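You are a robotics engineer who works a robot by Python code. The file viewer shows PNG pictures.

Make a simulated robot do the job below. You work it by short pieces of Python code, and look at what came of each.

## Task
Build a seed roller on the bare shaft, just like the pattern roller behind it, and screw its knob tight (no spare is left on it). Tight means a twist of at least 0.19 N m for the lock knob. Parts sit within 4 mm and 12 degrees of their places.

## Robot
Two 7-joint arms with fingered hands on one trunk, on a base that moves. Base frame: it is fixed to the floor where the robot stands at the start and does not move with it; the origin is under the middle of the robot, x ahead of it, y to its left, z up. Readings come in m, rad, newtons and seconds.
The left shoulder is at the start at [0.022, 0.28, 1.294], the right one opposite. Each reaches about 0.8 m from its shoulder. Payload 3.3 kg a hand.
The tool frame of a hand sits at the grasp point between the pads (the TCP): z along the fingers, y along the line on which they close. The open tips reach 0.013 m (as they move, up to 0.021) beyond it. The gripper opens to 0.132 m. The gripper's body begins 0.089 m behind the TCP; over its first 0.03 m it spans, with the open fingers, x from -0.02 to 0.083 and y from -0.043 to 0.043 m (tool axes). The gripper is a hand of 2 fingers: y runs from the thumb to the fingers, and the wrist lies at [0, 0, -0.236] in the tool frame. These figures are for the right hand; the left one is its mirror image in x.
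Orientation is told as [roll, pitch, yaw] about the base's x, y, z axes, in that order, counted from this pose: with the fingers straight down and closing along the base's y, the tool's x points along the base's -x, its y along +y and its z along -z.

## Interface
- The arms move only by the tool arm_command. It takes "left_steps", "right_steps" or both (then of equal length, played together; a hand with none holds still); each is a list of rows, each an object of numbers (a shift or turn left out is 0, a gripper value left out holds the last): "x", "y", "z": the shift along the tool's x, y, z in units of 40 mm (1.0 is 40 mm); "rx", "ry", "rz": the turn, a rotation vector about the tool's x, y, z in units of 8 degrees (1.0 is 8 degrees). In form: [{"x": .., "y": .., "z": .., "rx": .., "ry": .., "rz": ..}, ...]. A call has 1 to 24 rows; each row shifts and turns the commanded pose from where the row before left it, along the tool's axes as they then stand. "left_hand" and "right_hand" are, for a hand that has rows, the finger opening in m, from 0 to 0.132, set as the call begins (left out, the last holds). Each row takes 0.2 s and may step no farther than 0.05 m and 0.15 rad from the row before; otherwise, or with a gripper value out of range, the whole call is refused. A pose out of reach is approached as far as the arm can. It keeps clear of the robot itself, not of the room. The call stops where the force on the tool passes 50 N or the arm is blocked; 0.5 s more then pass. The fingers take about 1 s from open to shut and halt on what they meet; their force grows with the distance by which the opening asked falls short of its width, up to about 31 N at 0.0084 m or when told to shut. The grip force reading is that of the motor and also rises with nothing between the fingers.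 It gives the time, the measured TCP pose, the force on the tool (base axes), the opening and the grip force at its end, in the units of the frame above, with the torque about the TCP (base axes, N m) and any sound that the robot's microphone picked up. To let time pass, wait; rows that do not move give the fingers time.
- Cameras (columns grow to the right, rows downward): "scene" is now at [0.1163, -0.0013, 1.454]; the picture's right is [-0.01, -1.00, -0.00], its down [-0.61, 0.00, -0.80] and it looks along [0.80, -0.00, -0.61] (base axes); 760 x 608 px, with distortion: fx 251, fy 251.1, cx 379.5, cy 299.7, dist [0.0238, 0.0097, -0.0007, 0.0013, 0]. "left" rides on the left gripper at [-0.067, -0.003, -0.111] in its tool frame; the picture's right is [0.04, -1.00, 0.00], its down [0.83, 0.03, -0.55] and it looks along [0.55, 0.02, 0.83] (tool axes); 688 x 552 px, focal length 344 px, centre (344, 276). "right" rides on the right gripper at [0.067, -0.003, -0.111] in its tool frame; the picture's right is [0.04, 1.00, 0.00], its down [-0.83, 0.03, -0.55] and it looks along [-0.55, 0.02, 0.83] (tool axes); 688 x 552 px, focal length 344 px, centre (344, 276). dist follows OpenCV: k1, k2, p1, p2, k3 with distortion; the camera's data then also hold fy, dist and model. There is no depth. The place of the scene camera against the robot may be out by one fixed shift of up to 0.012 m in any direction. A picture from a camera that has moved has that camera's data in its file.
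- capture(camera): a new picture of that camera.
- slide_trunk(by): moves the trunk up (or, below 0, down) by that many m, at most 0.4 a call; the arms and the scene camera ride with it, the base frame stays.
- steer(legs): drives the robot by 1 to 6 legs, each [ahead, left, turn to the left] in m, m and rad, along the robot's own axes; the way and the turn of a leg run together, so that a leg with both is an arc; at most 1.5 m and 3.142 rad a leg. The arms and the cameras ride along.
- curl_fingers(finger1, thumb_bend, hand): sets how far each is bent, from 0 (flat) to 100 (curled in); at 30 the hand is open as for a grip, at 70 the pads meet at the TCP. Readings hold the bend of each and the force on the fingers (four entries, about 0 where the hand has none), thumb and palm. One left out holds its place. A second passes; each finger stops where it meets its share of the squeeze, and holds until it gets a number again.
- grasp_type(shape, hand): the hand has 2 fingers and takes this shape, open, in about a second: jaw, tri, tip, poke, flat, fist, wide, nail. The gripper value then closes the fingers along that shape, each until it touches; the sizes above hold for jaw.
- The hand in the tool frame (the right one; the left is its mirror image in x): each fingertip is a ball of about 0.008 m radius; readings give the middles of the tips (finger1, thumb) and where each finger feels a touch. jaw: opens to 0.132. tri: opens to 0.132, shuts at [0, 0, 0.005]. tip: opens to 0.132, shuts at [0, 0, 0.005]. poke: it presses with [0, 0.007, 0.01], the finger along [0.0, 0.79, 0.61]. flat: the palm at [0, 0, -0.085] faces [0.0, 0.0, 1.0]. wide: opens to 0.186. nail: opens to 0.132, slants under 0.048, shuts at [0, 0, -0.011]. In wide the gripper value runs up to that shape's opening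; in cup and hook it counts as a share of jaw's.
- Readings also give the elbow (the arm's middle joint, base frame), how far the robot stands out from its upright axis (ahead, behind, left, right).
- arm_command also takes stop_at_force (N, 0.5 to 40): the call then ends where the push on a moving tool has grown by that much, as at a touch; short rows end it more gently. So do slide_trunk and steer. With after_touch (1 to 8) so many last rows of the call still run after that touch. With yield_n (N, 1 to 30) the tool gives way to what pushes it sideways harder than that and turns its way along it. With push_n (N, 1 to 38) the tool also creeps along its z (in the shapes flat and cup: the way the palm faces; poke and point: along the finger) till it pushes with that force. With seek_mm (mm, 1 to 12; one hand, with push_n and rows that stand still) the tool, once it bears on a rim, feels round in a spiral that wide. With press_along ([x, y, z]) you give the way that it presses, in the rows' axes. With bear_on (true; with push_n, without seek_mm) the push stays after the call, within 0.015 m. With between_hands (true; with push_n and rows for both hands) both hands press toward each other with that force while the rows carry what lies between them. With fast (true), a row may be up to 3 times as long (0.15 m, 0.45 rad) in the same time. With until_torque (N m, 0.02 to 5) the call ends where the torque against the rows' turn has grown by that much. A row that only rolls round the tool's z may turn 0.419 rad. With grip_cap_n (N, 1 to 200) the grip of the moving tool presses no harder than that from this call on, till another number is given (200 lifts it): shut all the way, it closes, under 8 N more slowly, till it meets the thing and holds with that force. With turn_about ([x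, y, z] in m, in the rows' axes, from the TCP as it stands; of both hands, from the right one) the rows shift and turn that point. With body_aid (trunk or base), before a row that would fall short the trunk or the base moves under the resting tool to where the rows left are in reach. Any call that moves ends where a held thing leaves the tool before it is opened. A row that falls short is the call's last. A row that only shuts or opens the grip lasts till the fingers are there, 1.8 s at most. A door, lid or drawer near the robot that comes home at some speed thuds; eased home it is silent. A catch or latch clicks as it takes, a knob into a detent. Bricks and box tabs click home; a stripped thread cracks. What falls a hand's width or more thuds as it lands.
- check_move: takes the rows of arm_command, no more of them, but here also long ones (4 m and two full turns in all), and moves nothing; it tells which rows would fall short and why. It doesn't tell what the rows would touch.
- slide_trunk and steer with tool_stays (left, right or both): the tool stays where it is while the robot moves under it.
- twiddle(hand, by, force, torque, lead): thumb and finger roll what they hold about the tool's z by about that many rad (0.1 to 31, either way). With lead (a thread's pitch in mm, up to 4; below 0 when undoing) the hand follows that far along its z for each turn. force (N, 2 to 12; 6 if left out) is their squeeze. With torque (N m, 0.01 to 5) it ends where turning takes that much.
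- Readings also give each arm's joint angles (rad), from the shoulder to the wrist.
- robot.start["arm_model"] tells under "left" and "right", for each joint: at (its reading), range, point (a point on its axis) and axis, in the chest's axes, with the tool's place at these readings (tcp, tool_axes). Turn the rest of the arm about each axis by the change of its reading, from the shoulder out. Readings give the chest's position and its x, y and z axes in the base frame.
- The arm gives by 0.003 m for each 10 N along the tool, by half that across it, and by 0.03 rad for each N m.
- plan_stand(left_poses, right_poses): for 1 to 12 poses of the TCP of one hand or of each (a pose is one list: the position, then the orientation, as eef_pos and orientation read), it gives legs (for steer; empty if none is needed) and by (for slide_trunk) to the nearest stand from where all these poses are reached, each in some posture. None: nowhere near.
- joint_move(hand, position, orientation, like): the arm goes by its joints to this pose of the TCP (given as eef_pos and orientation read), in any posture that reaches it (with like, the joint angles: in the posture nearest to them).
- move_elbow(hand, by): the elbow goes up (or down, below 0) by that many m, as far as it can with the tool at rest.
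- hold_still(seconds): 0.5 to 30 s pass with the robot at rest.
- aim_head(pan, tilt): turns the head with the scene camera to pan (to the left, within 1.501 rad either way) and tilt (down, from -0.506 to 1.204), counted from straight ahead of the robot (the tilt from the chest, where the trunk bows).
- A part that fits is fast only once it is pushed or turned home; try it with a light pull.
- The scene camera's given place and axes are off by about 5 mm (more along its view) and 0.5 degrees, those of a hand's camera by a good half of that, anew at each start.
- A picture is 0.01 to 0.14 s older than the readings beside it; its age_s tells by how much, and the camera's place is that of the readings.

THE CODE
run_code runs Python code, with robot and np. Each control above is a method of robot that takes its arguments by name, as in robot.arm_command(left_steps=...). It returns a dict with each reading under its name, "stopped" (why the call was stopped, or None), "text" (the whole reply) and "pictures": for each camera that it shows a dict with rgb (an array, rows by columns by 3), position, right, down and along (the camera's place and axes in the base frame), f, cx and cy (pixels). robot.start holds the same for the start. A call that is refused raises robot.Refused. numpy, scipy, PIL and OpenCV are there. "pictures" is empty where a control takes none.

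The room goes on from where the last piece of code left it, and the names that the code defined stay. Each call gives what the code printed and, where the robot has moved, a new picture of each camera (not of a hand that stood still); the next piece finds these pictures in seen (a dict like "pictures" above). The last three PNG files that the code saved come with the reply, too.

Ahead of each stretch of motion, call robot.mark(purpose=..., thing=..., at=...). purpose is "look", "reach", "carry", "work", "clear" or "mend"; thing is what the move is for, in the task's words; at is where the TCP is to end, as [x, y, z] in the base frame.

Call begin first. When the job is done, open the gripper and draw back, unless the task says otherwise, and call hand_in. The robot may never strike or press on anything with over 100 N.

Request:
begin()

```text
The code runs in /workdir/runs/start0.
time: 0.0
left_eef_pos: [0.3905, 0.1239, 1.2632]
left_orientation: [0.002, 0.001, 0.001]
left_ft_force: [0.8, 0.3, 0.5]
left_moment: [0.01, -0.02, 0.01]
left_gripper_width: 0.1319
left_grip_force: 0.0
left_shape: jaw
left_bend: [30.0, 30.0]
left_finger forces: [0.0, 0.1, 0.1, 0.0, 0.0, 0.1]
left_fingertips: [[0.0004, 0.0745, 0.0048], [0.0007, -0.0754, 0.0051]]
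left_joint angles: [2.569, -0.037, -2.213, 1.29, -1.318, 1.121, -2.012]
left_elbow: [0.1973, 0.248, 1.5283]
right_eef_pos: [0.351, -0.2132, 1.2851]
right_orientation: [0.0, 0.0, 0.0]
right_ft_force: [-0.6, -0.1, -0.5]
right_moment: [0.02, 0.03, -0.03]
right_gripper_width: 0.1321
right_grip_force: 0.0
right_shape: jaw
right_bend: [30.0, 30.0]
right_finger forces: [0.0, 0.0, 0.0, 0.1, 0.0, 0.0]
right_fingertips: [[-0.0001, 0.0735, 0.0041], [-0.0001, -0.074, 0.0043]]
right_joint angles: [2.69, 0.26, -2.159, 1.569, -1.463, 1.045, 1.03]
right_elbow: [0.1639, -0.3332, 1.5445]
trunk travel left (down, up): [-0.575, 0.186]
robot x, y, heading: [0.0, -0.0014, 0.003]
stands out: [0.482, 0.28, 0.341, 0.404]
chest position: [0.0058, -0.0008, 1.2938]
chest axes: [[0.9999, 0.0, -0.0106], [0.0, 1.0, 0.0005], [0.0106, -0.0005, 0.9999]]
head pan, tilt: [-0.005, 0.648]
at 0 s; pictures: scene, right, left
```

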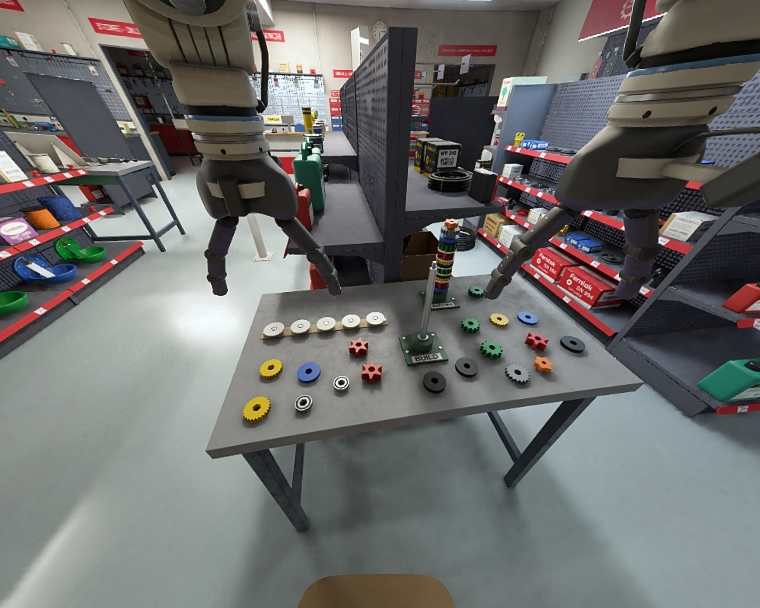

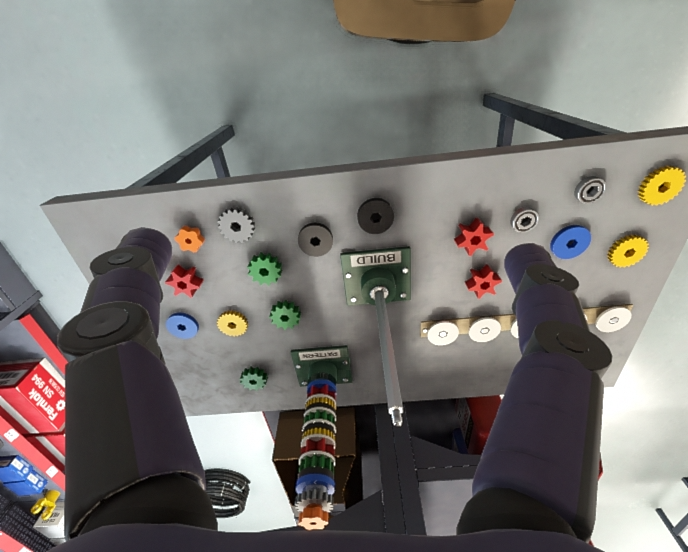

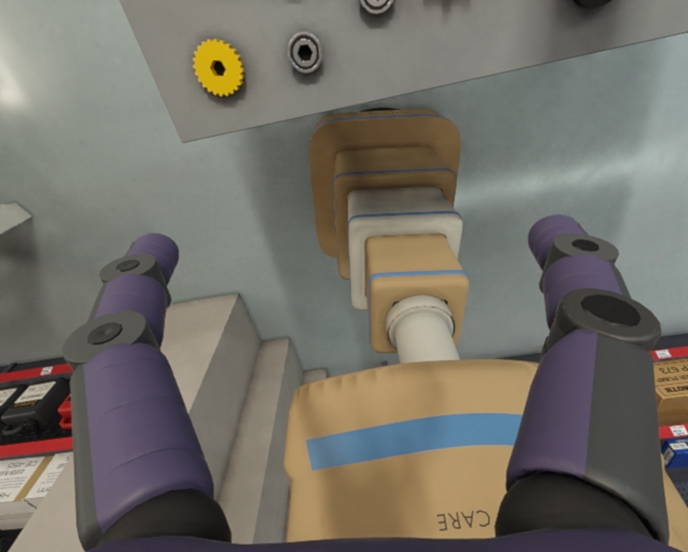

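```python
import numpy as np, cv2
from PIL import Image
print(robot.start.keys())
P=robot.start['pictures']
for k,v in P.items():
    print(k,{a:(b if a!='rgb' else b.shape) for a,b in v.items()})
def crop(p,box,s,name):
    im=Image.fromarray(p['rgb'] if isinstance(p,dict) else p).crop(box)
    im=im.resize((int(im.width*s),int(im.height*s)),Image.BICUBIC); im.save(name)
crop(P['scene'],(400,200,500,380),6,'a.png')
crop(P['right'],(260,330,420,550),5,'b.png')
crop(P['scene'],(220,270,620,440),3.5,'c.png')
print(robot.start['arm_model'])
print(robot.start['text'])
```

```text
dict_keys(['stopped', 'text', 'time', 'left_eef_pos', 'left_orientation', 'left_ft_force', 'left_moment', 'left_gripper_width', 'left_grip_force', 'left_shape', 'left_bend', 'left_finger forces', 'left_fingertips', 'left_joint angles', 'left_elbow', 'right_eef_pos', 'right_orientation', 'right_ft_force', 'right_moment', 'right_gripper_width', 'right_grip_force', 'right_shape', 'right_bend', 'right_finger forces', 'right_fingertips', 'right_joint angles', 'right_elbow', 'trunk travel left (down, up)', 'robot x, y, heading', 'stands out', 'chest position', 'chest axes', 'head pan, tilt', 'pictures', 'arm_model'])
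scene {'position': array([ 1.163e-01, -1.300e-03,  1.454e+00]), 'right': array([-6.e-03, -1.e+00, -5.e-04]), 'down': array([-0.6058,  0.004 , -0.7956]), 'along': array([ 0.7956, -0.0044, -0.6058]), 'f': 251.0, 'cx': 379.5, 'cy': 299.7, 'fy': 251.1, 'dist': array([ 0.0238,  0.0097, -0.0007,  0.0013,  0.    ]), 'model': 'radial', 'age_s': 0.032, 'rgb': (608, 760, 3)}
right {'position': array([ 0.2824, -0.2157,  1.3963]), 'right': array([-0.0415,  0.9992,  0.0022]), 'down': array([0.8328, 0.0334, 0.5526]), 'along': array([ 0.5521,  0.0248, -0.8334]), 'f': 344.1, 'cx': 344.0, 'cy': 276.0, 'age_s': 0.035, 'rgb': (552, 688, 3)}
left {'position': array([0.458 , 0.1215, 1.3725]), 'right': array([-0.0411, -0.9992, -0.0022]), 'down': array([-0.8312,  0.033 ,  0.5549]), 'along': array([-0.5544,  0.0247, -0.8319]), 'f': 344.1, 'cx': 344.0, 'cy': 276.0, 'age_s': 0.035, 'rgb': (552, 688, 3)}
{'left': {'at': [2.5693, -0.03735, -2.21308, 1.2905, -1.3179, 1.1205, -2.01184], 'range': [[-1.15192, 2.96706], [-0.40143, 2.56563], [-2.56563, 2.56563], [0.03491, 2.51327], [-1.46608, 1.46608], [-2.00713, 2.00713], [-3.00197, 3.00197]], 'point': [[0.0157, 0.2148, 0.0008], [0.0157, 0.2809, 0.0008], [0.0628, 0.2777, 0.0743], [0.1864, 0.2475, 0.2361], [0.3196, 0.0984, 0.2417], [0.3777, 0.1257, 0.2117], [0.3783, 0.1257, 0.1567]], 'axis': [[0.0, -1.0, 0.0005], [-0.8425, 0.0003, 0.5387], [-0.5384, 0.0369, -0.8419], [0.6866, 0.5984, -0.4128], [-0.3822, -0.186, -0.9052], [-0.4271, 0.9042, -0.0055], [-0.0126, 0.0001, 0.9999]], 'slides': [False, False, False, False, False, False, False], 'tcp': [0.3806, 0.1256, -0.0247], 'tool_axes': [[-0.9999, -0.0002, -0.0126], [-0.0002, 1.0, -0.0001], [0.0126, -0.0001, -0.9999]]}, 'right': {'at': [2.69008, 0.2604, -2.1595, 1.56853, -1.46171, 1.04545, 1.02905], 'range':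 [[-1.15192, 2.96706], [-0.40143, 2.56563], [-2.56563, 2.56563], [0.03491, 2.51327], [-1.46608, 1.46608], [-2.00713, 2.00713], [-3.00197, 3.00197]], 'point': [[0.0157, -0.2135, 0.001], [0.0157, -0.2795, 0.0011], [0.0523, -0.302, 0.0772], [0.1545, -0.3317, 0.2533], [0.284, -0.18, 0.2689], [0.3369, -0.2116, 0.2341], [0.3377, -0.2116, 0.1791]], 'axis': [[0.0, -1.0, 0.0005], [0.9012, -0.0002, -0.4333], [0.4187, -0.2571, 0.871], [-0.6875, 0.5369, 0.489], [0.4174, -0.2589, 0.8711], [0.5159, 0.8566, 0.0074], [0.0141, 0.0002, -0.9999]], 'slides': [False, False, False, False, False, False, False], 'tcp': [0.3402, -0.2115, -0.0022], 'tool_axes': [[-0.9999, 0.0003, -0.0141], [0.0003, 1.0, 0.0002], [0.0141, 0.0002, -0.9999]]}}
time: 0.0
left_eef_pos: [0.3905, 0.1239, 1.2632]
left_orientation: [0.002, 0.001, 0.001]
left_ft_force: [0.8, 0.3, 0.5]
left_moment: [0.01, -0.02, 0.01]
left_gripper_width: 0.1319
left_grip_force: 0.0
left_shape: jaw
left_bend: [30.0, 30.0]
left_finger forces: [0.0, 0.1, 0.1, 0.0, 0.0, 0.1]
left_fingertips: [[0.0004, 0.0745, 0.0048], [0.0007, -0.0754, 0.0051]]
left_joint angles: [2.569, -0.037, -2.213, 1.29, -1.318, 1.121, -2.012]
left_elbow: [0.1973, 0.248, 1.5283]
right_eef_pos: [0.351, -0.2132, 1.2851]
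right_orientation: [0.0, 0.0, 0.0]
right_ft_force: [-0.6, -0.1, -0.5]
right_moment: [0.02, 0.03, -0.03]
right_gripper_width: 0.1321
right_grip_force: 0.0
right_shape: jaw
right_bend: [30.0, 30.0]
right_finger forces: [0.0, 0.0, 0.0, 0.1, 0.0, 0.0]
right_fingertips: [[-0.0001, 0.0735, 0.0041], [-0.0001, -0.074, 0.0043]]
right_joint angles: [2.69, 0.26, -2.159, 1.569, -1.463, 1.045, 1.03]
right_elbow: [0.1639, -0.3332, 1.5445]
trunk travel left (down, up): [-0.575, 0.186]
robot x, y, heading: [0.0, -0.0014, 0.003]
stands out: [0.482, 0.28, 0.341, 0.404]
chest position: [0.0058, -0.0008, 1.2938]
chest axes: [[0.9999, 0.0, -0.0106], [0.0, 1.0, 0.0005], [0.0106, -0.0005, 0.9999]]
head pan, tilt: [-0.005, 0.648]
at 0 s; pictures: a.png, b.png, c.png
```

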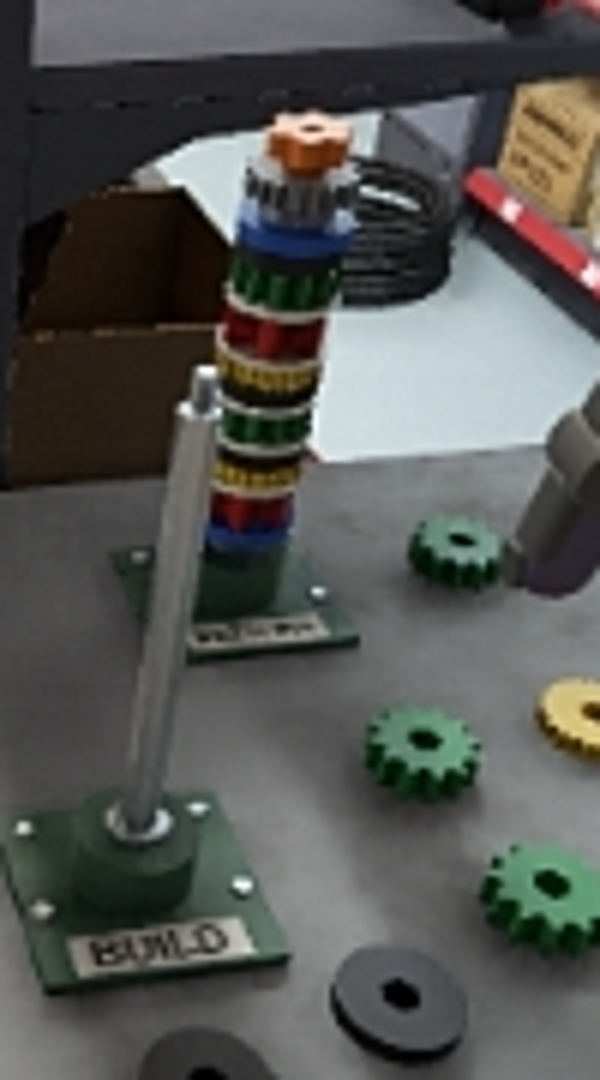

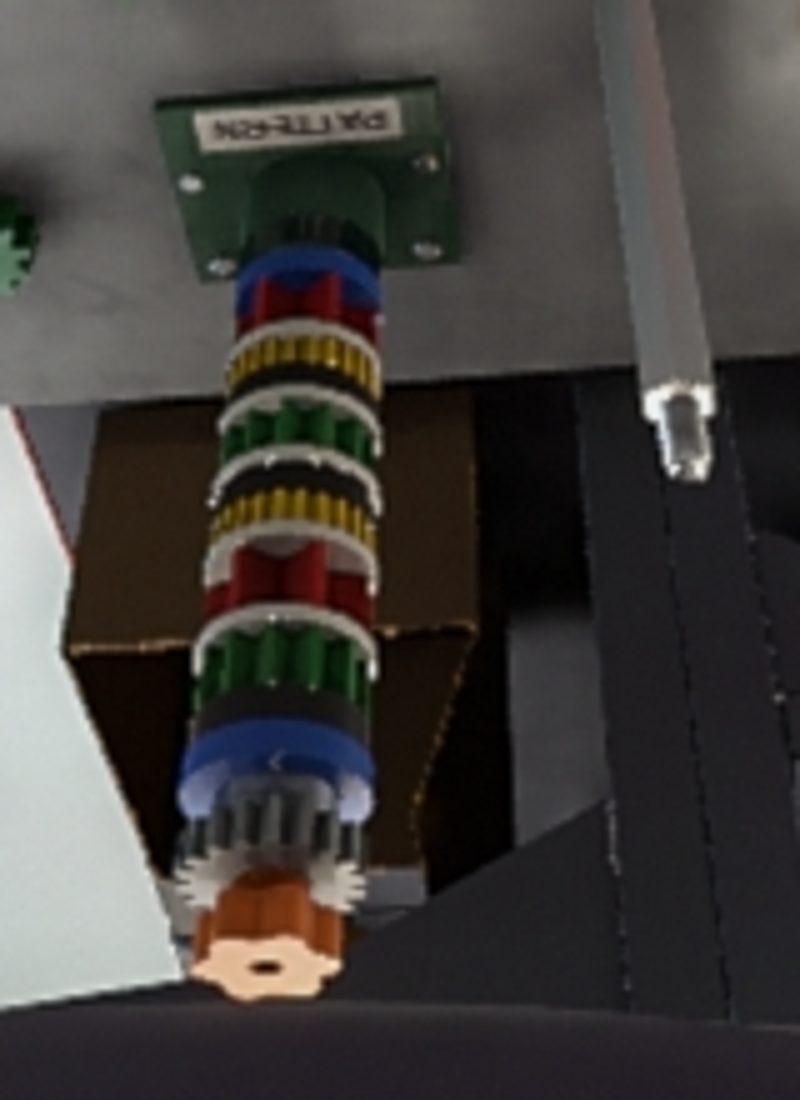

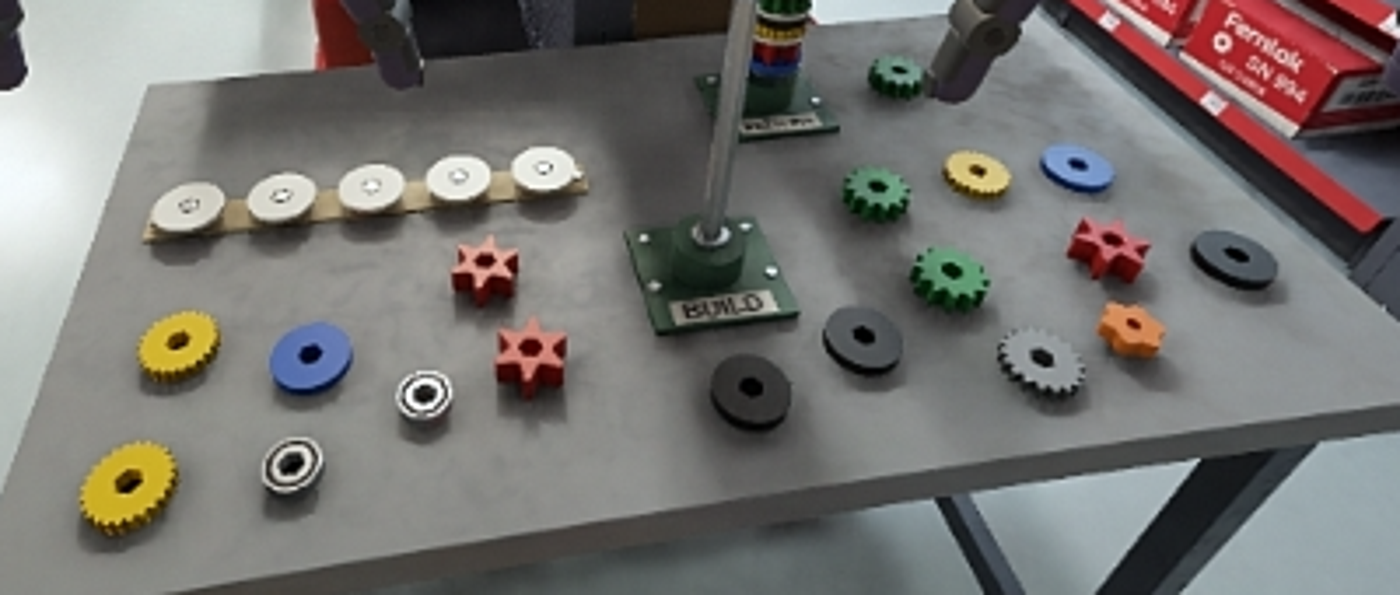

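```python
def cap(cam,n=1):
    r=robot.capture(camera=cam)
    p=dict(r['pictures'][cam])
    if n>1:
        acc=p['rgb'].astype(float)
        for i in range(n-1):
            acc+=robot.capture(camera=cam)['pictures'][cam]['rgb']
        p['rgb']=(acc/n).round().astype(np.uint8)
    return p
S0=cap('scene',8); R0=cap('right',8); L0=cap('left',4)
def ray(p,u,v):
    fx=p['f']; fy=p.get('fy',fx)
    if 'dist' in p:
        K=np.array([[fx,0,p['cx']],[0,fy,p['cy']],[0,0,1]])
        x,y=cv2.undistortPoints(np.array([[[u,v]]],float),K,np.array(p['dist']))[0,0]
    else:
        x=(u-p['cx'])/fx; y=(v-p['cy'])/fy
    d=x*np.array(p['right'])+y*np.array(p['down'])+np.array(p['along'])
    return np.array(p['position']),d/np.linalg.norm(d)
def proj(p,X):
    X=np.atleast_2d(X)-np.array(p['position'])
    c=np.stack([X@p['right'],X@p['down'],X@p['along']],1)
    x=c[:,0]/c[:,2]; y=c[:,1]/c[:,2]
    if 'dist' in p:
        k1,k2,p1,p2,k3=p['dist']; r2=x*x+y*y; g=1+k1*r2+k2*r2**2+k3*r2**3
        x,y=x*g+2*p1*x*y+p2*(r2+2*x*x), y*g+p1*(r2+2*y*y)+2*p2*x*y
    return np.stack([p['f']*x+p['cx'],p.get('fy',p['f'])*y+p['cy']],1)
def onz(p,u,v,z):
    o,d=ray(p,u,v); return o+d*(z-o[2])/d[2]
def tri(*obs):
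    A=np.zeros((3,3)); b=np.zeros(3); rs=[]
    for p,u,v in obs:
        o,d=ray(p,u,v); M=np.eye(3)-np.outer(d,d); A+=M; b+=M@o; rs.append((o,M))
    X=np.linalg.solve(A,b)
    return X,[round(float(np.linalg.norm(M@(X-o))),4) for o,M in rs]
def zoom(p,box,s,name,gam=1.0,grid=0):
    a=p['rgb'] if isinstance(p,dict) else p
    x0,y0,x1,y1=box
    im=a[y0:y1,x0:x1]
    im=cv2.resize(im,None,fx=s,fy=s,interpolation=cv2.INTER_CUBIC)
    if gam!=1: im=(255*(im/255.)**gam).astype(np.uint8)
    im=np.ascontiguousarray(im)
    if grid:
        for x in range((x0//grid+1)*grid,x1,grid):
            X=int((x-x0+.5)*s); cv2.line(im,(X,0),(X,8),(255,0,255),1); cv2.putText(im,str(x),(X-12,20),0,.4,(255,0,255),1)
        for y in range((y0//grid+1)*grid,y1,grid):
            Y=int((y-y0+.5)*s); cv2.line(im,(0,Y),(8,Y),(255,0,255),1); cv2.putText(im,str(y),(10,Y+4),0,.4,(255,0,255),1)
    if name: Image.fromarray(im).save(name)
    return im
zoom(S0,(410,210,480,320),10,'a.png',.7,10)
zoom(R0,(280,340,360,540),7,'b.png',.65,10)
zoom(R0,(150,180,420,400),5,'c.png',.8,20)
np.set_printoptions(precision=4,suppress=True,linewidth=150)
for n,a,b in [('blackA',(434,381),(375,216)),('blackB',(466,366),(315,240)),('grey',(517,372),(236,226)),('yelA',(256,408),(662,186)),('green',(477,290),(254,379)),('knobP',(452,221),(313,523)),('tip',(434,262),(397,423))]:
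    print(n,tri((S0,*a),(R0,*b)))
```

```text
blackA (array([ 0.5143, -0.1513,  0.8729]), [0.0053, 0.0053])
blackB (array([ 0.5623, -0.2497,  0.8737]), [0.0055, 0.0055])
grey (array([ 0.5369, -0.3779,  0.8821]), [0.0055, 0.0055])
yelA (array([0.4458, 0.2957, 0.8692]), [0.0041, 0.0041])
green (array([ 0.9147, -0.3883,  0.8838]), [0.0067, 0.0067])
knobP (array([ 0.9094, -0.2379,  1.1619]), [0.0029, 0.0029])
tip (array([ 0.6515, -0.1364,  1.1558]), [0.0034, 0.0034])
at 0 s; pictures: a.png, b.png, c.png
```

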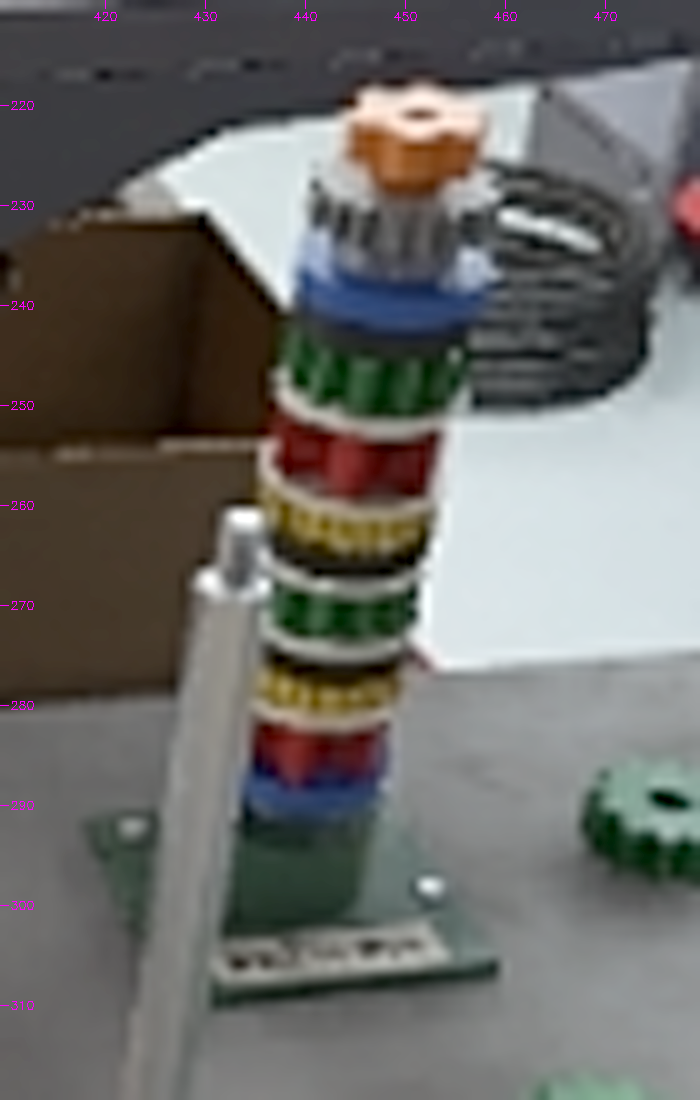

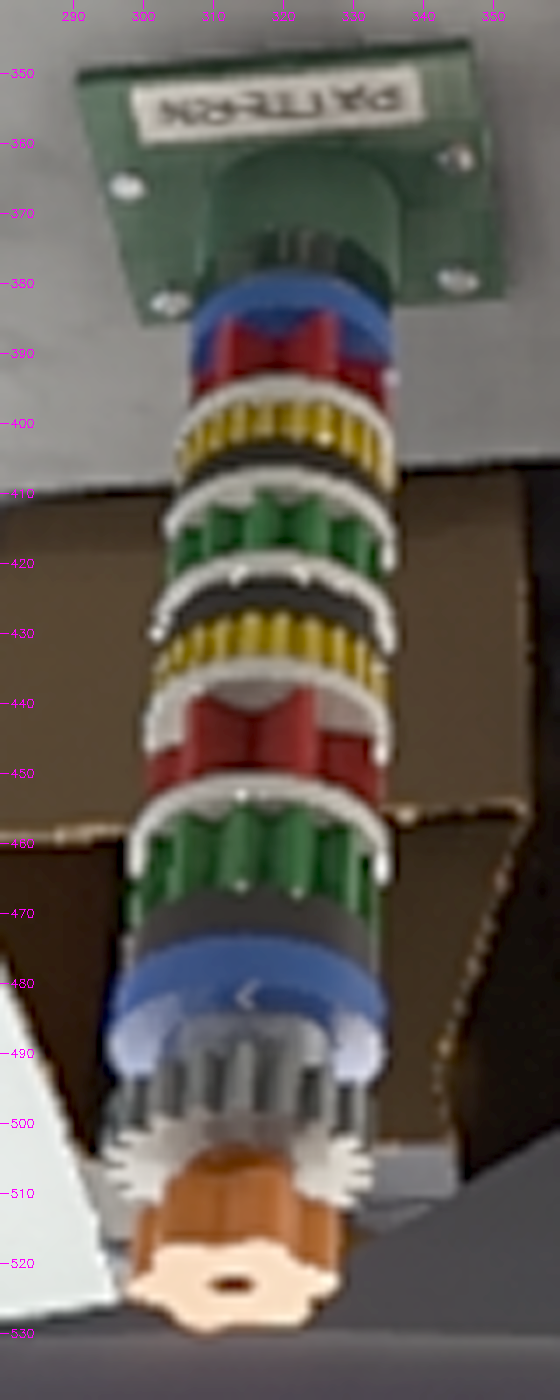

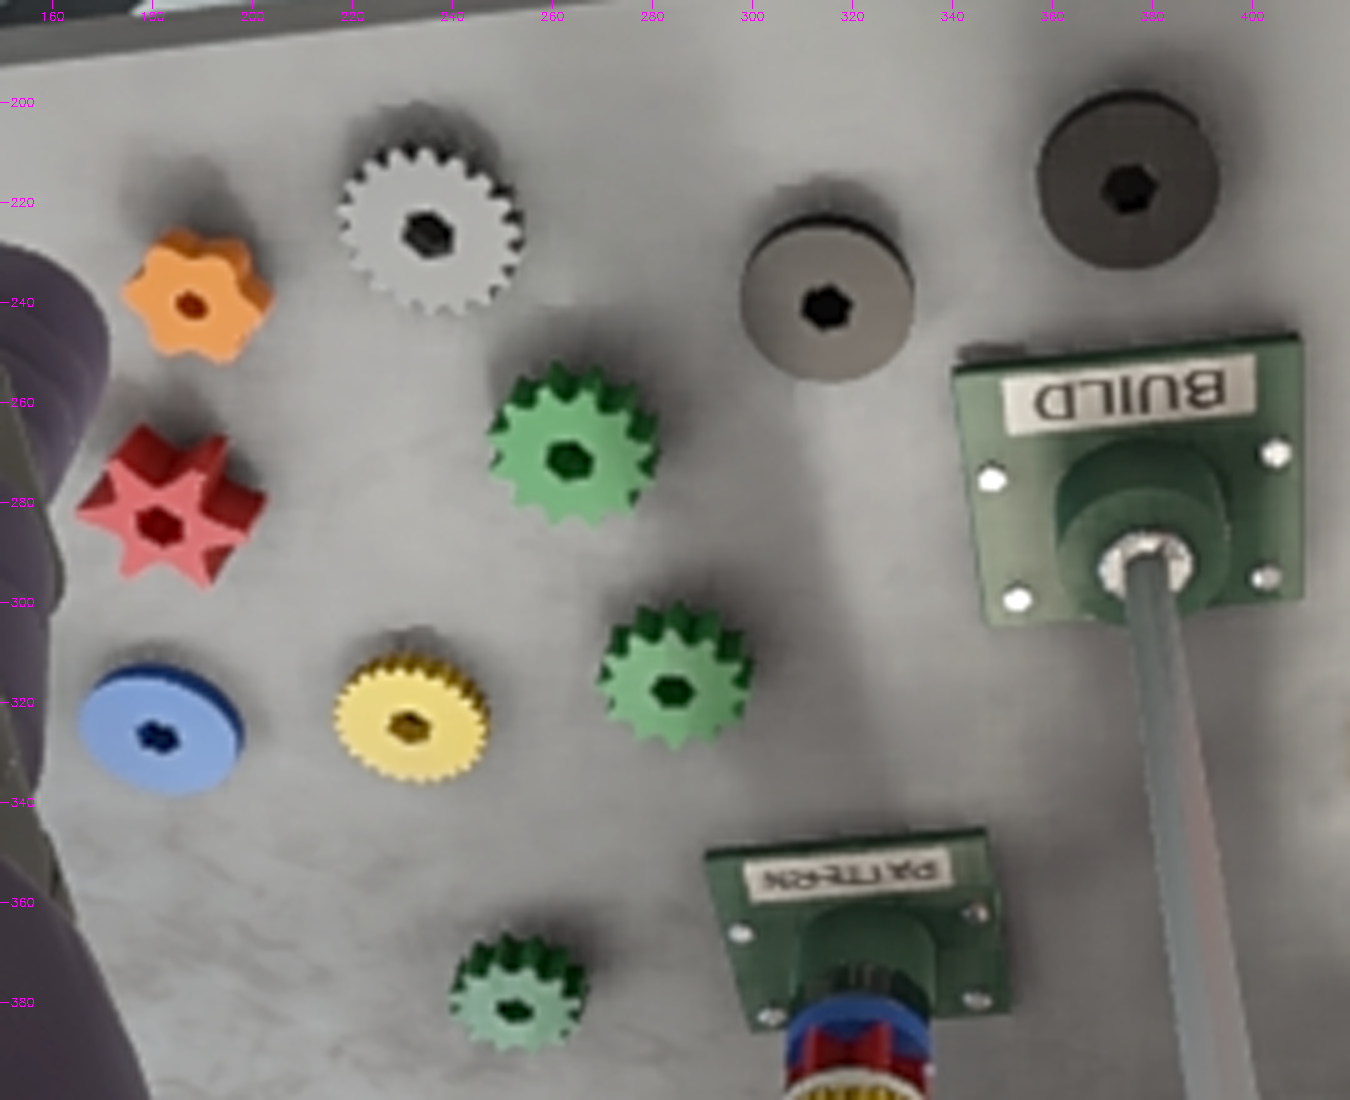

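```python
zoom(R0,(410,150,688,360),5,'a.png',.85,20)
zoom(L0,(170,0,470,120),4.5,'b.png',.85,20)
zoom(S0,(230,300,400,430),8,'c.png',.85,10)
```

```text
at 0 s; pictures: a.png, b.png, c.png
```

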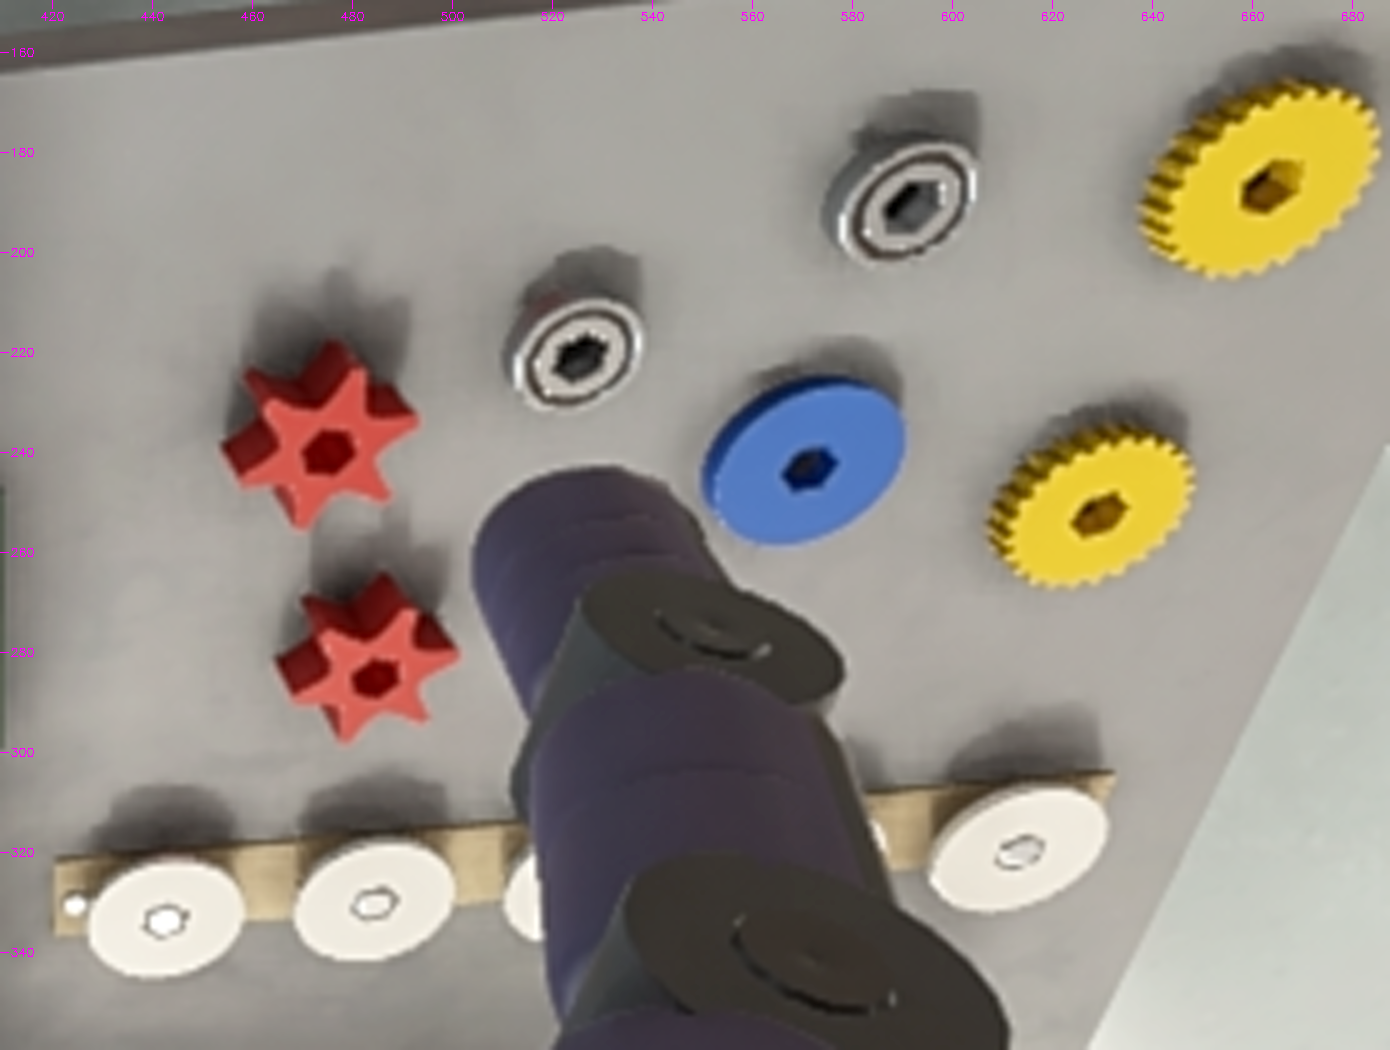

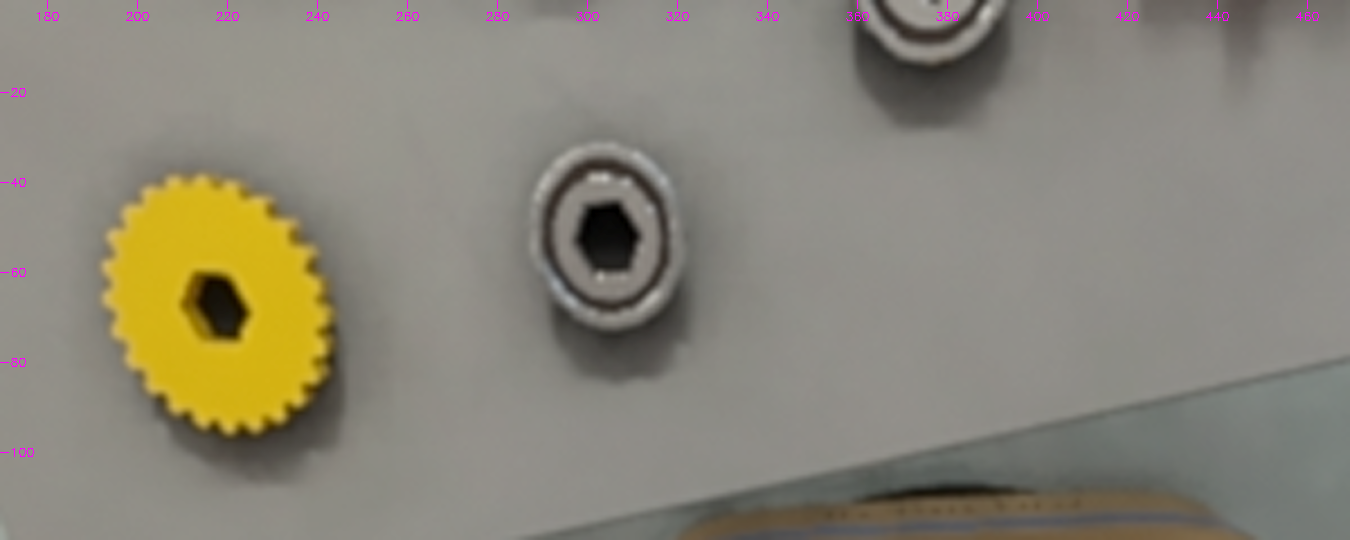

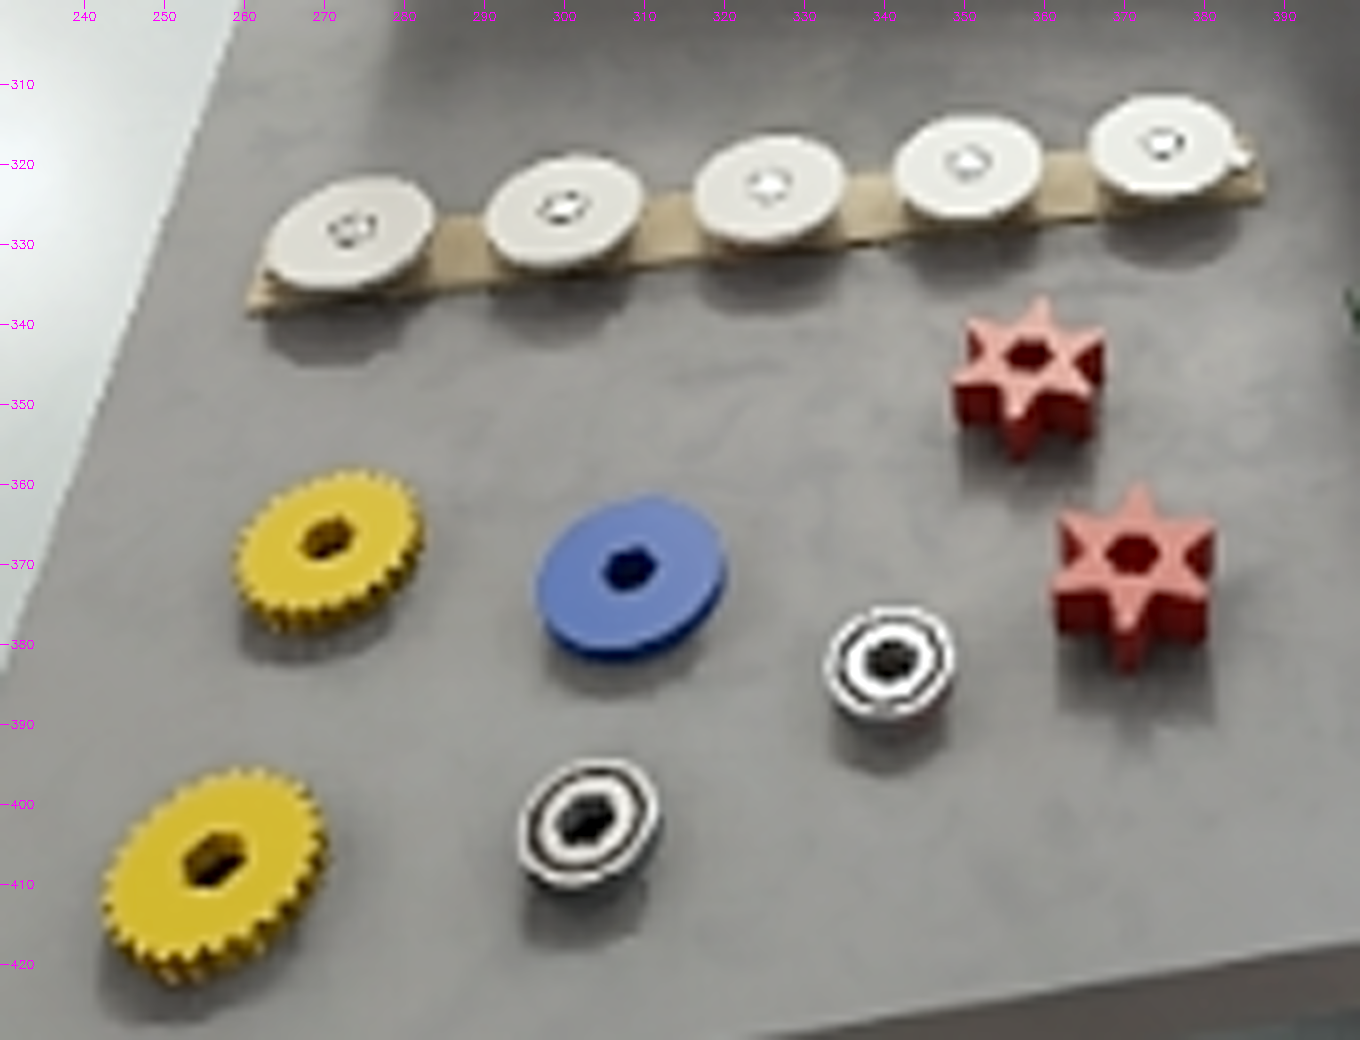

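```python
def zp(box,s,X,Y): return (box[0]+X/s-.5, box[1]+Y/s-.5)
bR=(410,150);bL=(170,0);bS=(230,300);bR2=(150,180)
obs={ 'yelA':dict(R=zp(bR,5,1272,186),L=zp(bL,4.5,214,306),S=zp(bS,8,214,860)),
'bearA':dict(R=zp(bR,5,913,202),L=zp(bL,4.5,607,236),S=zp(bS,8,588,821)),
'bearB':dict(R=zp(bR,5,582,355),S=zp(bS,8,890,660)),
'yelB':dict(R=zp(bR,5,1100,515),S=zp(bS,8,327,537)),
'blueA':dict(R=zp(bR,5,809,469),S=zp(bS,8,630,569)),
'redA':dict(R=zp(bR,5,329,452),S=zp(bS,8,1132,555)),
'redB':dict(R=zp(bR,5,376,679),S=zp(bS,8,1029,355)),
'w1':dict(R=zp(bR,5,166,920),S=zp(bS,8,1163,144)),
'w2':dict(R=zp(bR,5,375,903),S=zp(bS,8,968,162)),
'w5':dict(R=zp(bR,5,1021,853),S=zp(bS,8,352,229)),
'w3':dict(S=zp(bS,8,769,185)),'w4':dict(S=zp(bS,8,564,208)),
'blackA':dict(R=zp(bR2,5,1129,188),S=(434,380)),
'blackB':dict(R=zp(bR2,5,827,307),S=(466.3,365.3)),
'grey':dict(R=zp(bR2,5,428,235),S=(517.3,371.8)),
'knob':dict(R=zp(bR2,5,191,305),S=(543.5,362.2)),
'redC':dict(R=zp(bR2,5,160,526),S=(537.4,338)),
'greenA':dict(R=zp(bR2,5,570,461),S=(491.5,347)),
'greenB':dict(R=zp(bR2,5,673,691),S=(470,322.8)),
'greenC':dict(R=zp(bR2,5,515,1011),S=(475.9,288.8)),
'yelC':dict(R=zp(bR2,5,409,726),S=(498.7,317.8)),
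'blueB':dict(R=zp(bR2,5,157,737),S=(527.4,316.4)),
'blackC':dict(S=(572.5,342.2)),
}
for n in ['yelA','bearA']:
    print(n,tri((R0,*obs[n]['R']),(L0,*obs[n]['L'])))
# correct the scene camera so it agrees with hand cameras
from scipy.optimize import least_squares
from scipy.spatial.transform import Rotation as Ro
def adj(p,x):
    q=dict(p); M=Ro.from_rotvec(x[3:6]).as_matrix()
    q['position']=np.array(p['position'])+x[:3]
    for k in('right','down','along'): q[k]=M@np.array(p[k])
    return q
names=[n for n in obs if len(obs[n])>1]
def res(x):
    c=dict(S=adj(S0,x[:6]),R=adj(R0,x[6:12]),L=adj(L0,x[12:18])); r=[]
    for n in names:
        X,_=tri(*[(c[k],*uv) for k,uv in obs[n].items()])
        for k,uv in obs[n].items(): r+=list((proj(c[k],X)[0]-uv)/.4)
    r+=list(x[:3]/.009)+list(x[3:6]/.006)+list(x[6:9]/.002)+list(x[9:12]/.004)+list(x[12:15]/.002)+list(x[15:18]/.004)
    return r
s=least_squares(res,np.zeros(18),x_scale=.003); print(s.x,s.cost)
c0=dict(S=adj(S0,s.x[:6]),R=adj(R0,s.x[6:12]),L=adj(L0,s.x[12:18]))
pos={}
for n in names:
    pos[n],e=tri(*[(c0[k],*uv) for k,uv in obs[n].items()]); print(n,pos[n],e)
for n,z in(('w3',pos['w2'][2]),('w4',pos['w2'][2]),('blackC',pos['blackB'][2])):
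    pos[n]=onz(c0['S'],*obs[n]['S'],z); print(n,pos[n])
print('tip',tri((c0['S'],433.8,261),(c0['R'],397,423.5)))
print('shaft foot',tri((c0['S'],422.5,336.2),(c0['R'],378.7,293)))
print('knobP',tri((c0['S'],451.2,220.4),(c0['R'],312.7,522.6)))
```

```text
yelA (array([0.4408, 0.279 , 0.8844]), [0.0027, 0.0027])
bearA (array([0.4513, 0.1716, 0.8841]), [0.0037, 0.0037])
[ 0.0009 -0.0082 -0.0035  0.0002  0.002  -0.0044  0.0015 -0.0006  0.0007 -0.0008 -0.0042  0.001  -0.0015  0.001  -0.0006  0.0015  0.0029 -0.002 ] 6.361514586580696
yelA [0.4409 0.2782 0.8872] [0.0003, 0.0003, 0.0]
bearA [0.4514 0.1715 0.8864] [0.0005, 0.0004, 0.0001]
bearB [0.5052 0.087  0.8872] [0.0001, 0.0001]
yelB [0.5568 0.2847 0.8863] [0.0002, 0.0002]
blueA [0.5446 0.1798 0.8834] [0.0001, 0.0001]
redA [0.5375 0.0094 0.8978] [0.0003, 0.0003]
redB [0.626  0.0487 0.8988] [0.0003, 0.0003]
w1 [0.7494 0.     0.8928] [0.0005, 0.0005]
w2 [0.7367 0.0803 0.8941] [0.0001, 0.0001]
w5 [0.6993 0.3205 0.8952] [0.0002, 0.0002]
blackA [ 0.5109 -0.1555  0.884 ] [0.0002, 0.0002]
blackB [ 0.5582 -0.2531  0.8833] [0.0002, 0.0002]
grey [ 0.5387 -0.3845  0.8802] [0.0001, 0.0001]
knob [ 0.5636 -0.4636  0.889 ] [0.0001, 0.0001]
redC [ 0.655  -0.494   0.8884] [0.0001, 0.0001]
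greenA [ 0.621  -0.3439  0.8872] [0.0004, 0.0004]
greenB [ 0.7286 -0.3137  0.8847] [0.0003, 0.0003]
greenC [ 0.9246 -0.3956  0.8828] [0.0006, 0.0006]
yelC [ 0.7575 -0.421   0.879 ] [0.0007, 0.0007]
blueB [ 0.7765 -0.5293  0.8686] [0.0, 0.0]
w3 [0.7238 0.1602 0.8941]
w4 [0.7112 0.2403 0.8941]
blackC [ 0.6424 -0.592   0.8833]
tip (array([ 0.6361, -0.141 ,  1.1662]), [0.0002, 0.0002])
shaft foot (array([ 0.6372, -0.1406,  0.9172]), [0.0003, 0.0003])
knobP (array([ 0.8805, -0.2377,  1.1727]), [0.0007, 0.0007])
at 0 s; pictures: none, as the robot has not moved
```

```python
AM=robot.start['arm_model']
R00=np.diag([-1.,1,-1])
def Rx(a): return Ro.from_rotvec([a,0,0]).as_matrix()
def Ry(a): return Ro.from_rotvec([0,a,0]).as_matrix()
def Rz(a): return Ro.from_rotvec([0,0,a]).as_matrix()
def ori2R(o): return Rz(o[2])@Ry(o[1])@Rx(o[0])@R00
def R2ori(R): return Ro.from_matrix(R@R00).as_euler('xyz')
rad=np.radians; deg=np.degrees
def GR(h,psi,t):
    R=Rz(rad(psi))@Ry(-rad(t))@R00
    return R if h=='left' else R@Rz(np.pi)
def rod(a,th):
    K=np.array([[0,-a[2],a[1]],[a[2],0,-a[0]],[-a[1],a[0],0]]); return np.eye(3)+np.sin(th)*K+(1-np.cos(th))*K@K
_M={h:dict(at=np.array(AM[h]['at']),pt=np.array(AM[h]['point']),ax=np.array(AM[h]['axis'])/np.linalg.norm(AM[h]['axis'],axis=1)[:,None],tcp=np.array(AM[h]['tcp']),R=np.array(AM[h]['tool_axes']).T,rg=np.array(AM[h]['range'])) for h in('left','right')}
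def fk(h,q):
    m=_M[h]; R=np.eye(3); t=np.zeros(3); pts=[];axs=[]
    for i in range(7):
        pts.append(R@m['pt'][i]+t); axs.append(R@m['ax'][i])
        Ri=rod(m['ax'][i],q[i]-m['at'][i]); t=t+R@(m['pt'][i]-Ri@m['pt'][i]); R=R@Ri
    return R@m['tcp']+t,R@m['R'],np.array(pts),np.array(axs)
def ik(h,p,R,q0,n=80):
    m=_M[h]; q=np.array(q0,float); mid=m['rg'].mean(1); hw=(m['rg'][:,1]-m['rg'][:,0])/2
    for it in range(n):
        x,Rt,pts,axs=fk(h,q)
        e=np.r_[p-x,.25*Ro.from_matrix(R@Rt.T).as_rotvec()]
        J=np.vstack([np.cross(axs,x-pts).T,.25*axs.T])
        Ji=J.T@np.linalg.inv(J@J.T+1e-4*np.eye(6))
        g=-((q-mid)/hw)**5*.15 if it<n-15 else np.zeros(7)
        dq=Ji@e+(np.eye(7)-Ji@J)@g
        dq*=min(1,.3/(np.abs(dq).max()+1e-9))
        q=np.clip(q+dq,m['rg'][:,0]+.02,m['rg'][:,1]-.02)
    x,Rt,pts,axs=fk(h,q)
    return q,np.linalg.norm(np.r_[p-x,.25*Ro.from_matrix(R@Rt.T).as_rotvec()]),pts
for h in('left','right'):
    x,Rt,pts,axs=fk(h,np.zeros(7)); print(h,x,'\n',Rt,'\n',pts,'\n',axs)
chest=np.array([0.0058+.17,-0.08,1.294-.05])
def toC(p): return np.array(p)-chest+np.array([-.004,.001,.005])
rng=np.random.default_rng(0)
for h,psi in(('left',-35),('right',20)):
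    sols=[]
    for k in range(25):
        q0=rng.uniform(_M[h]['rg'][:,0],_M[h]['rg'][:,1])
        q,e,pts=ik(h,toC([.637,-.141,1.05]),GR(h,psi,55),q0)
        if e<1e-3: sols.append(np.r_[q,pts[3]])
    print(h);print(np.array(sols).round(2))
```

```text
left [ 0.0182  0.2805 -0.7958] 
 [[ 0.      1.      0.0032]
 [ 1.     -0.     -0.0006]
 [-0.0006  0.0032 -1.    ]] 
 [[ 0.0157  0.2148  0.0008]
 [ 0.0157  0.2809  0.0007]
 [ 0.0159  0.2809 -0.0866]
 [ 0.0449  0.2808 -0.2904]
 [ 0.0173  0.2808 -0.4885]
 [ 0.0174  0.2807 -0.5594]
 [ 0.0177  0.2806 -0.6144]] 
 [[ 0.     -1.      0.0005]
 [ 1.      0.      0.0034]
 [-0.0033  0.0005  1.    ]
 [-0.     -1.      0.0004]
 [ 1.      0.      0.0033]
 [ 0.0001 -1.      0.0005]
 [-0.0032  0.0006  1.    ]]
right [ 0.0184 -0.2798 -0.7954] 
 [[-0.0002  1.      0.0034]
 [ 1.      0.0002 -0.0006]
 [-0.0006  0.0034 -1.    ]] 
 [[ 0.0157 -0.2135  0.001 ]
 [ 0.0157 -0.2795  0.001 ]
 [ 0.016  -0.2796 -0.0864]
 [ 0.045  -0.2796 -0.2901]
 [ 0.0173 -0.2797 -0.4883]
 [ 0.0176 -0.2798 -0.559 ]
 [ 0.0178 -0.2798 -0.614 ]] 
 [[ 0.     -1.      0.0005]
 [-1.      0.     -0.0033]
 [ 0.0034 -0.0006 -1.    ]
 [ 0.0001 -1.      0.0005]
 [-1.     -0.0001 -0.0034]
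 [ 0.0001 -1.      0.0005]
 [ 0.0034 -0.0006 -1.    ]]
left
[[ 1.69  0.1  -1.69  1.87 -0.95 -0.77 -2.17  0.31  0.28  0.03]
 [ 1.72  0.1  -1.73  1.87 -0.92 -0.76 -2.15  0.31  0.28  0.04]
 [ 1.73  0.09 -1.74  1.87 -0.92 -0.75 -2.14  0.31  0.28  0.04]
 [ 1.74  0.09 -1.74  1.87 -0.91 -0.75 -2.14  0.3   0.28  0.05]
 [ 1.77  0.08 -1.78  1.87 -0.89 -0.74 -2.12  0.3   0.28  0.05]
 [ 0.48 -0.23 -0.73  1.92  0.22 -1.48  1.56  0.16  0.2  -0.24]
 [ 0.5  -0.25 -0.82  1.9   0.62 -1.48  1.25  0.17  0.19 -0.23]
 [ 0.49 -0.25 -0.56  1.91 -0.46 -1.48  2.08  0.17  0.19 -0.23]
 [ 0.5  -0.25 -0.81  1.9   0.58 -1.48  1.28  0.17  0.19 -0.23]]
right
[[ 0.41 -0.03 -0.52  2.19 -0.3  -1.63  2.1   0.16 -0.26 -0.26]
 [ 1.94  0.2  -1.94  2.16 -1.14 -0.82 -1.56  0.29 -0.31  0.1 ]
 [ 0.49  0.08 -0.7   2.19  0.06 -1.63  1.96  0.17 -0.29 -0.25]
 [ 1.93  0.2  -1.94  2.16 -1.14 -0.82 -1.56  0.29 -0.31  0.1 ]
 [ 0.38 -0.1  -0.43  2.19 -0.49 -1.63  2.17  0.15 -0.24 -0.26]
 [ 0.45  0.03 -0.62  2.19 -0.1  -1.63  2.02  0.16 -0.27 -0.25]
 [ 1.93  0.2  -1.93  2.16 -1.15 -0.82 -1.56  0.29 -0.31  0.09]
 [ 1.94  0.2  -1.94  2.16 -1.14 -0.82 -1.56  0.29 -0.31  0.1 ]
 [ 0.74  0.24 -1.11  2.18  0.8  -1.65  1.7   0.22 -0.32 -0.2 ]
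 [ 0.36 -0.2  -0.31  2.18 -0.73 -1.65  2.25  0.14 -0.21 -0.25]]
at 0 s; pictures: none, as the robot has not moved
```

```python
def rect(p,C,half=.036,n=216):
    # top view: picture up = +x, left = +y
    g=(np.arange(n)+.5)/n*2*half-half
    Y,X=np.meshgrid(-g,-g)
    Pw=np.stack([X.ravel()+C[0],Y.ravel()+C[1],np.full(n*n,C[2])],1)
    uv=proj(p,Pw).astype(np.float32)
    return cv2.remap(p['rgb'],uv[:,0].reshape(n,n),uv[:,1].reshape(n,n),cv2.INTER_CUBIC)
def sheet(ims,cols,name,labels=None):
    h,w=ims[0].shape[:2]; rows=(len(ims)+cols-1)//cols
    a=np.zeros((rows*h,cols*w,3),np.uint8)
    for i,im in enumerate(ims):
        im=np.ascontiguousarray(im)
        if labels: cv2.putText(im,labels[i],(3,14),0,.5,(255,0,255),1)
        a[i//cols*h:i//cols*h+h,i%cols*w:i%cols*w+w]=im
    Image.fromarray(a).save(name)
ns=[n for n in obs if 'R' in obs[n]]
sheet([rect(c0['R'],pos[n]) for n in ns]+[rect(c0['L'],pos[n]) for n in('yelA','bearA')]+[rect(c0['R'],[.637,-.141,.917]),rect(c0['R'],[.636,-.141,1.148])],6,'a.png',ns+['yelA L','bearA L','foot','top'])
# side view of pattern with height scale
def side(p,C,z0,z1,half=.04,ppm=4000,off=0.):
    o=np.array(p['position']); d=np.r_[np.array(C[:2])-o[:2],0]; d/=np.linalg.norm(d); l=np.array([d[1],-d[0],0])
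    nz=int((z1-z0)*ppm); nx=int(2*half*ppm)
    A,Z=np.meshgrid((np.arange(nx)+.5)/ppm-half,z1-(np.arange(nz)+.5)/ppm)
    Pw=np.r_[C[:2],0]-off*d+A.ravel()[:,None]*l+Z.ravel()[:,None]*np.array([0,0,1.])
    uv=proj(p,Pw).astype(np.float32)
    im=cv2.remap(p['rgb'],uv[:,0].reshape(nz,nx),uv[:,1].reshape(nz,nx),cv2.INTER_CUBIC)
    im=np.ascontiguousarray((255*(im/255.)**.75).astype(np.uint8))
    for z in np.arange(np.ceil(z0*100)/100,z1,.01):
        Y=int((z1-z)*ppm); cv2.line(im,(0,Y),(10,Y),(255,0,255),1); cv2.putText(im,'%.2f'%z,(11,Y+4),0,.35,(255,0,255),1)
    return im
PC=np.array([.8805,-.2377]); SH=np.array([.6367,-.1408])
Image.fromarray(np.hstack([side(c0['R'],PC,.87,1.19,off=.028),side(c0['S'],PC,.87,1.19,off=.028),side(c0['R'],SH,.87,1.19,off=.00),side(c0['S'],SH,.87,1.19,off=.00)])).save('b.png')
```

```text
at 0 s; pictures: a.png, b.png
```

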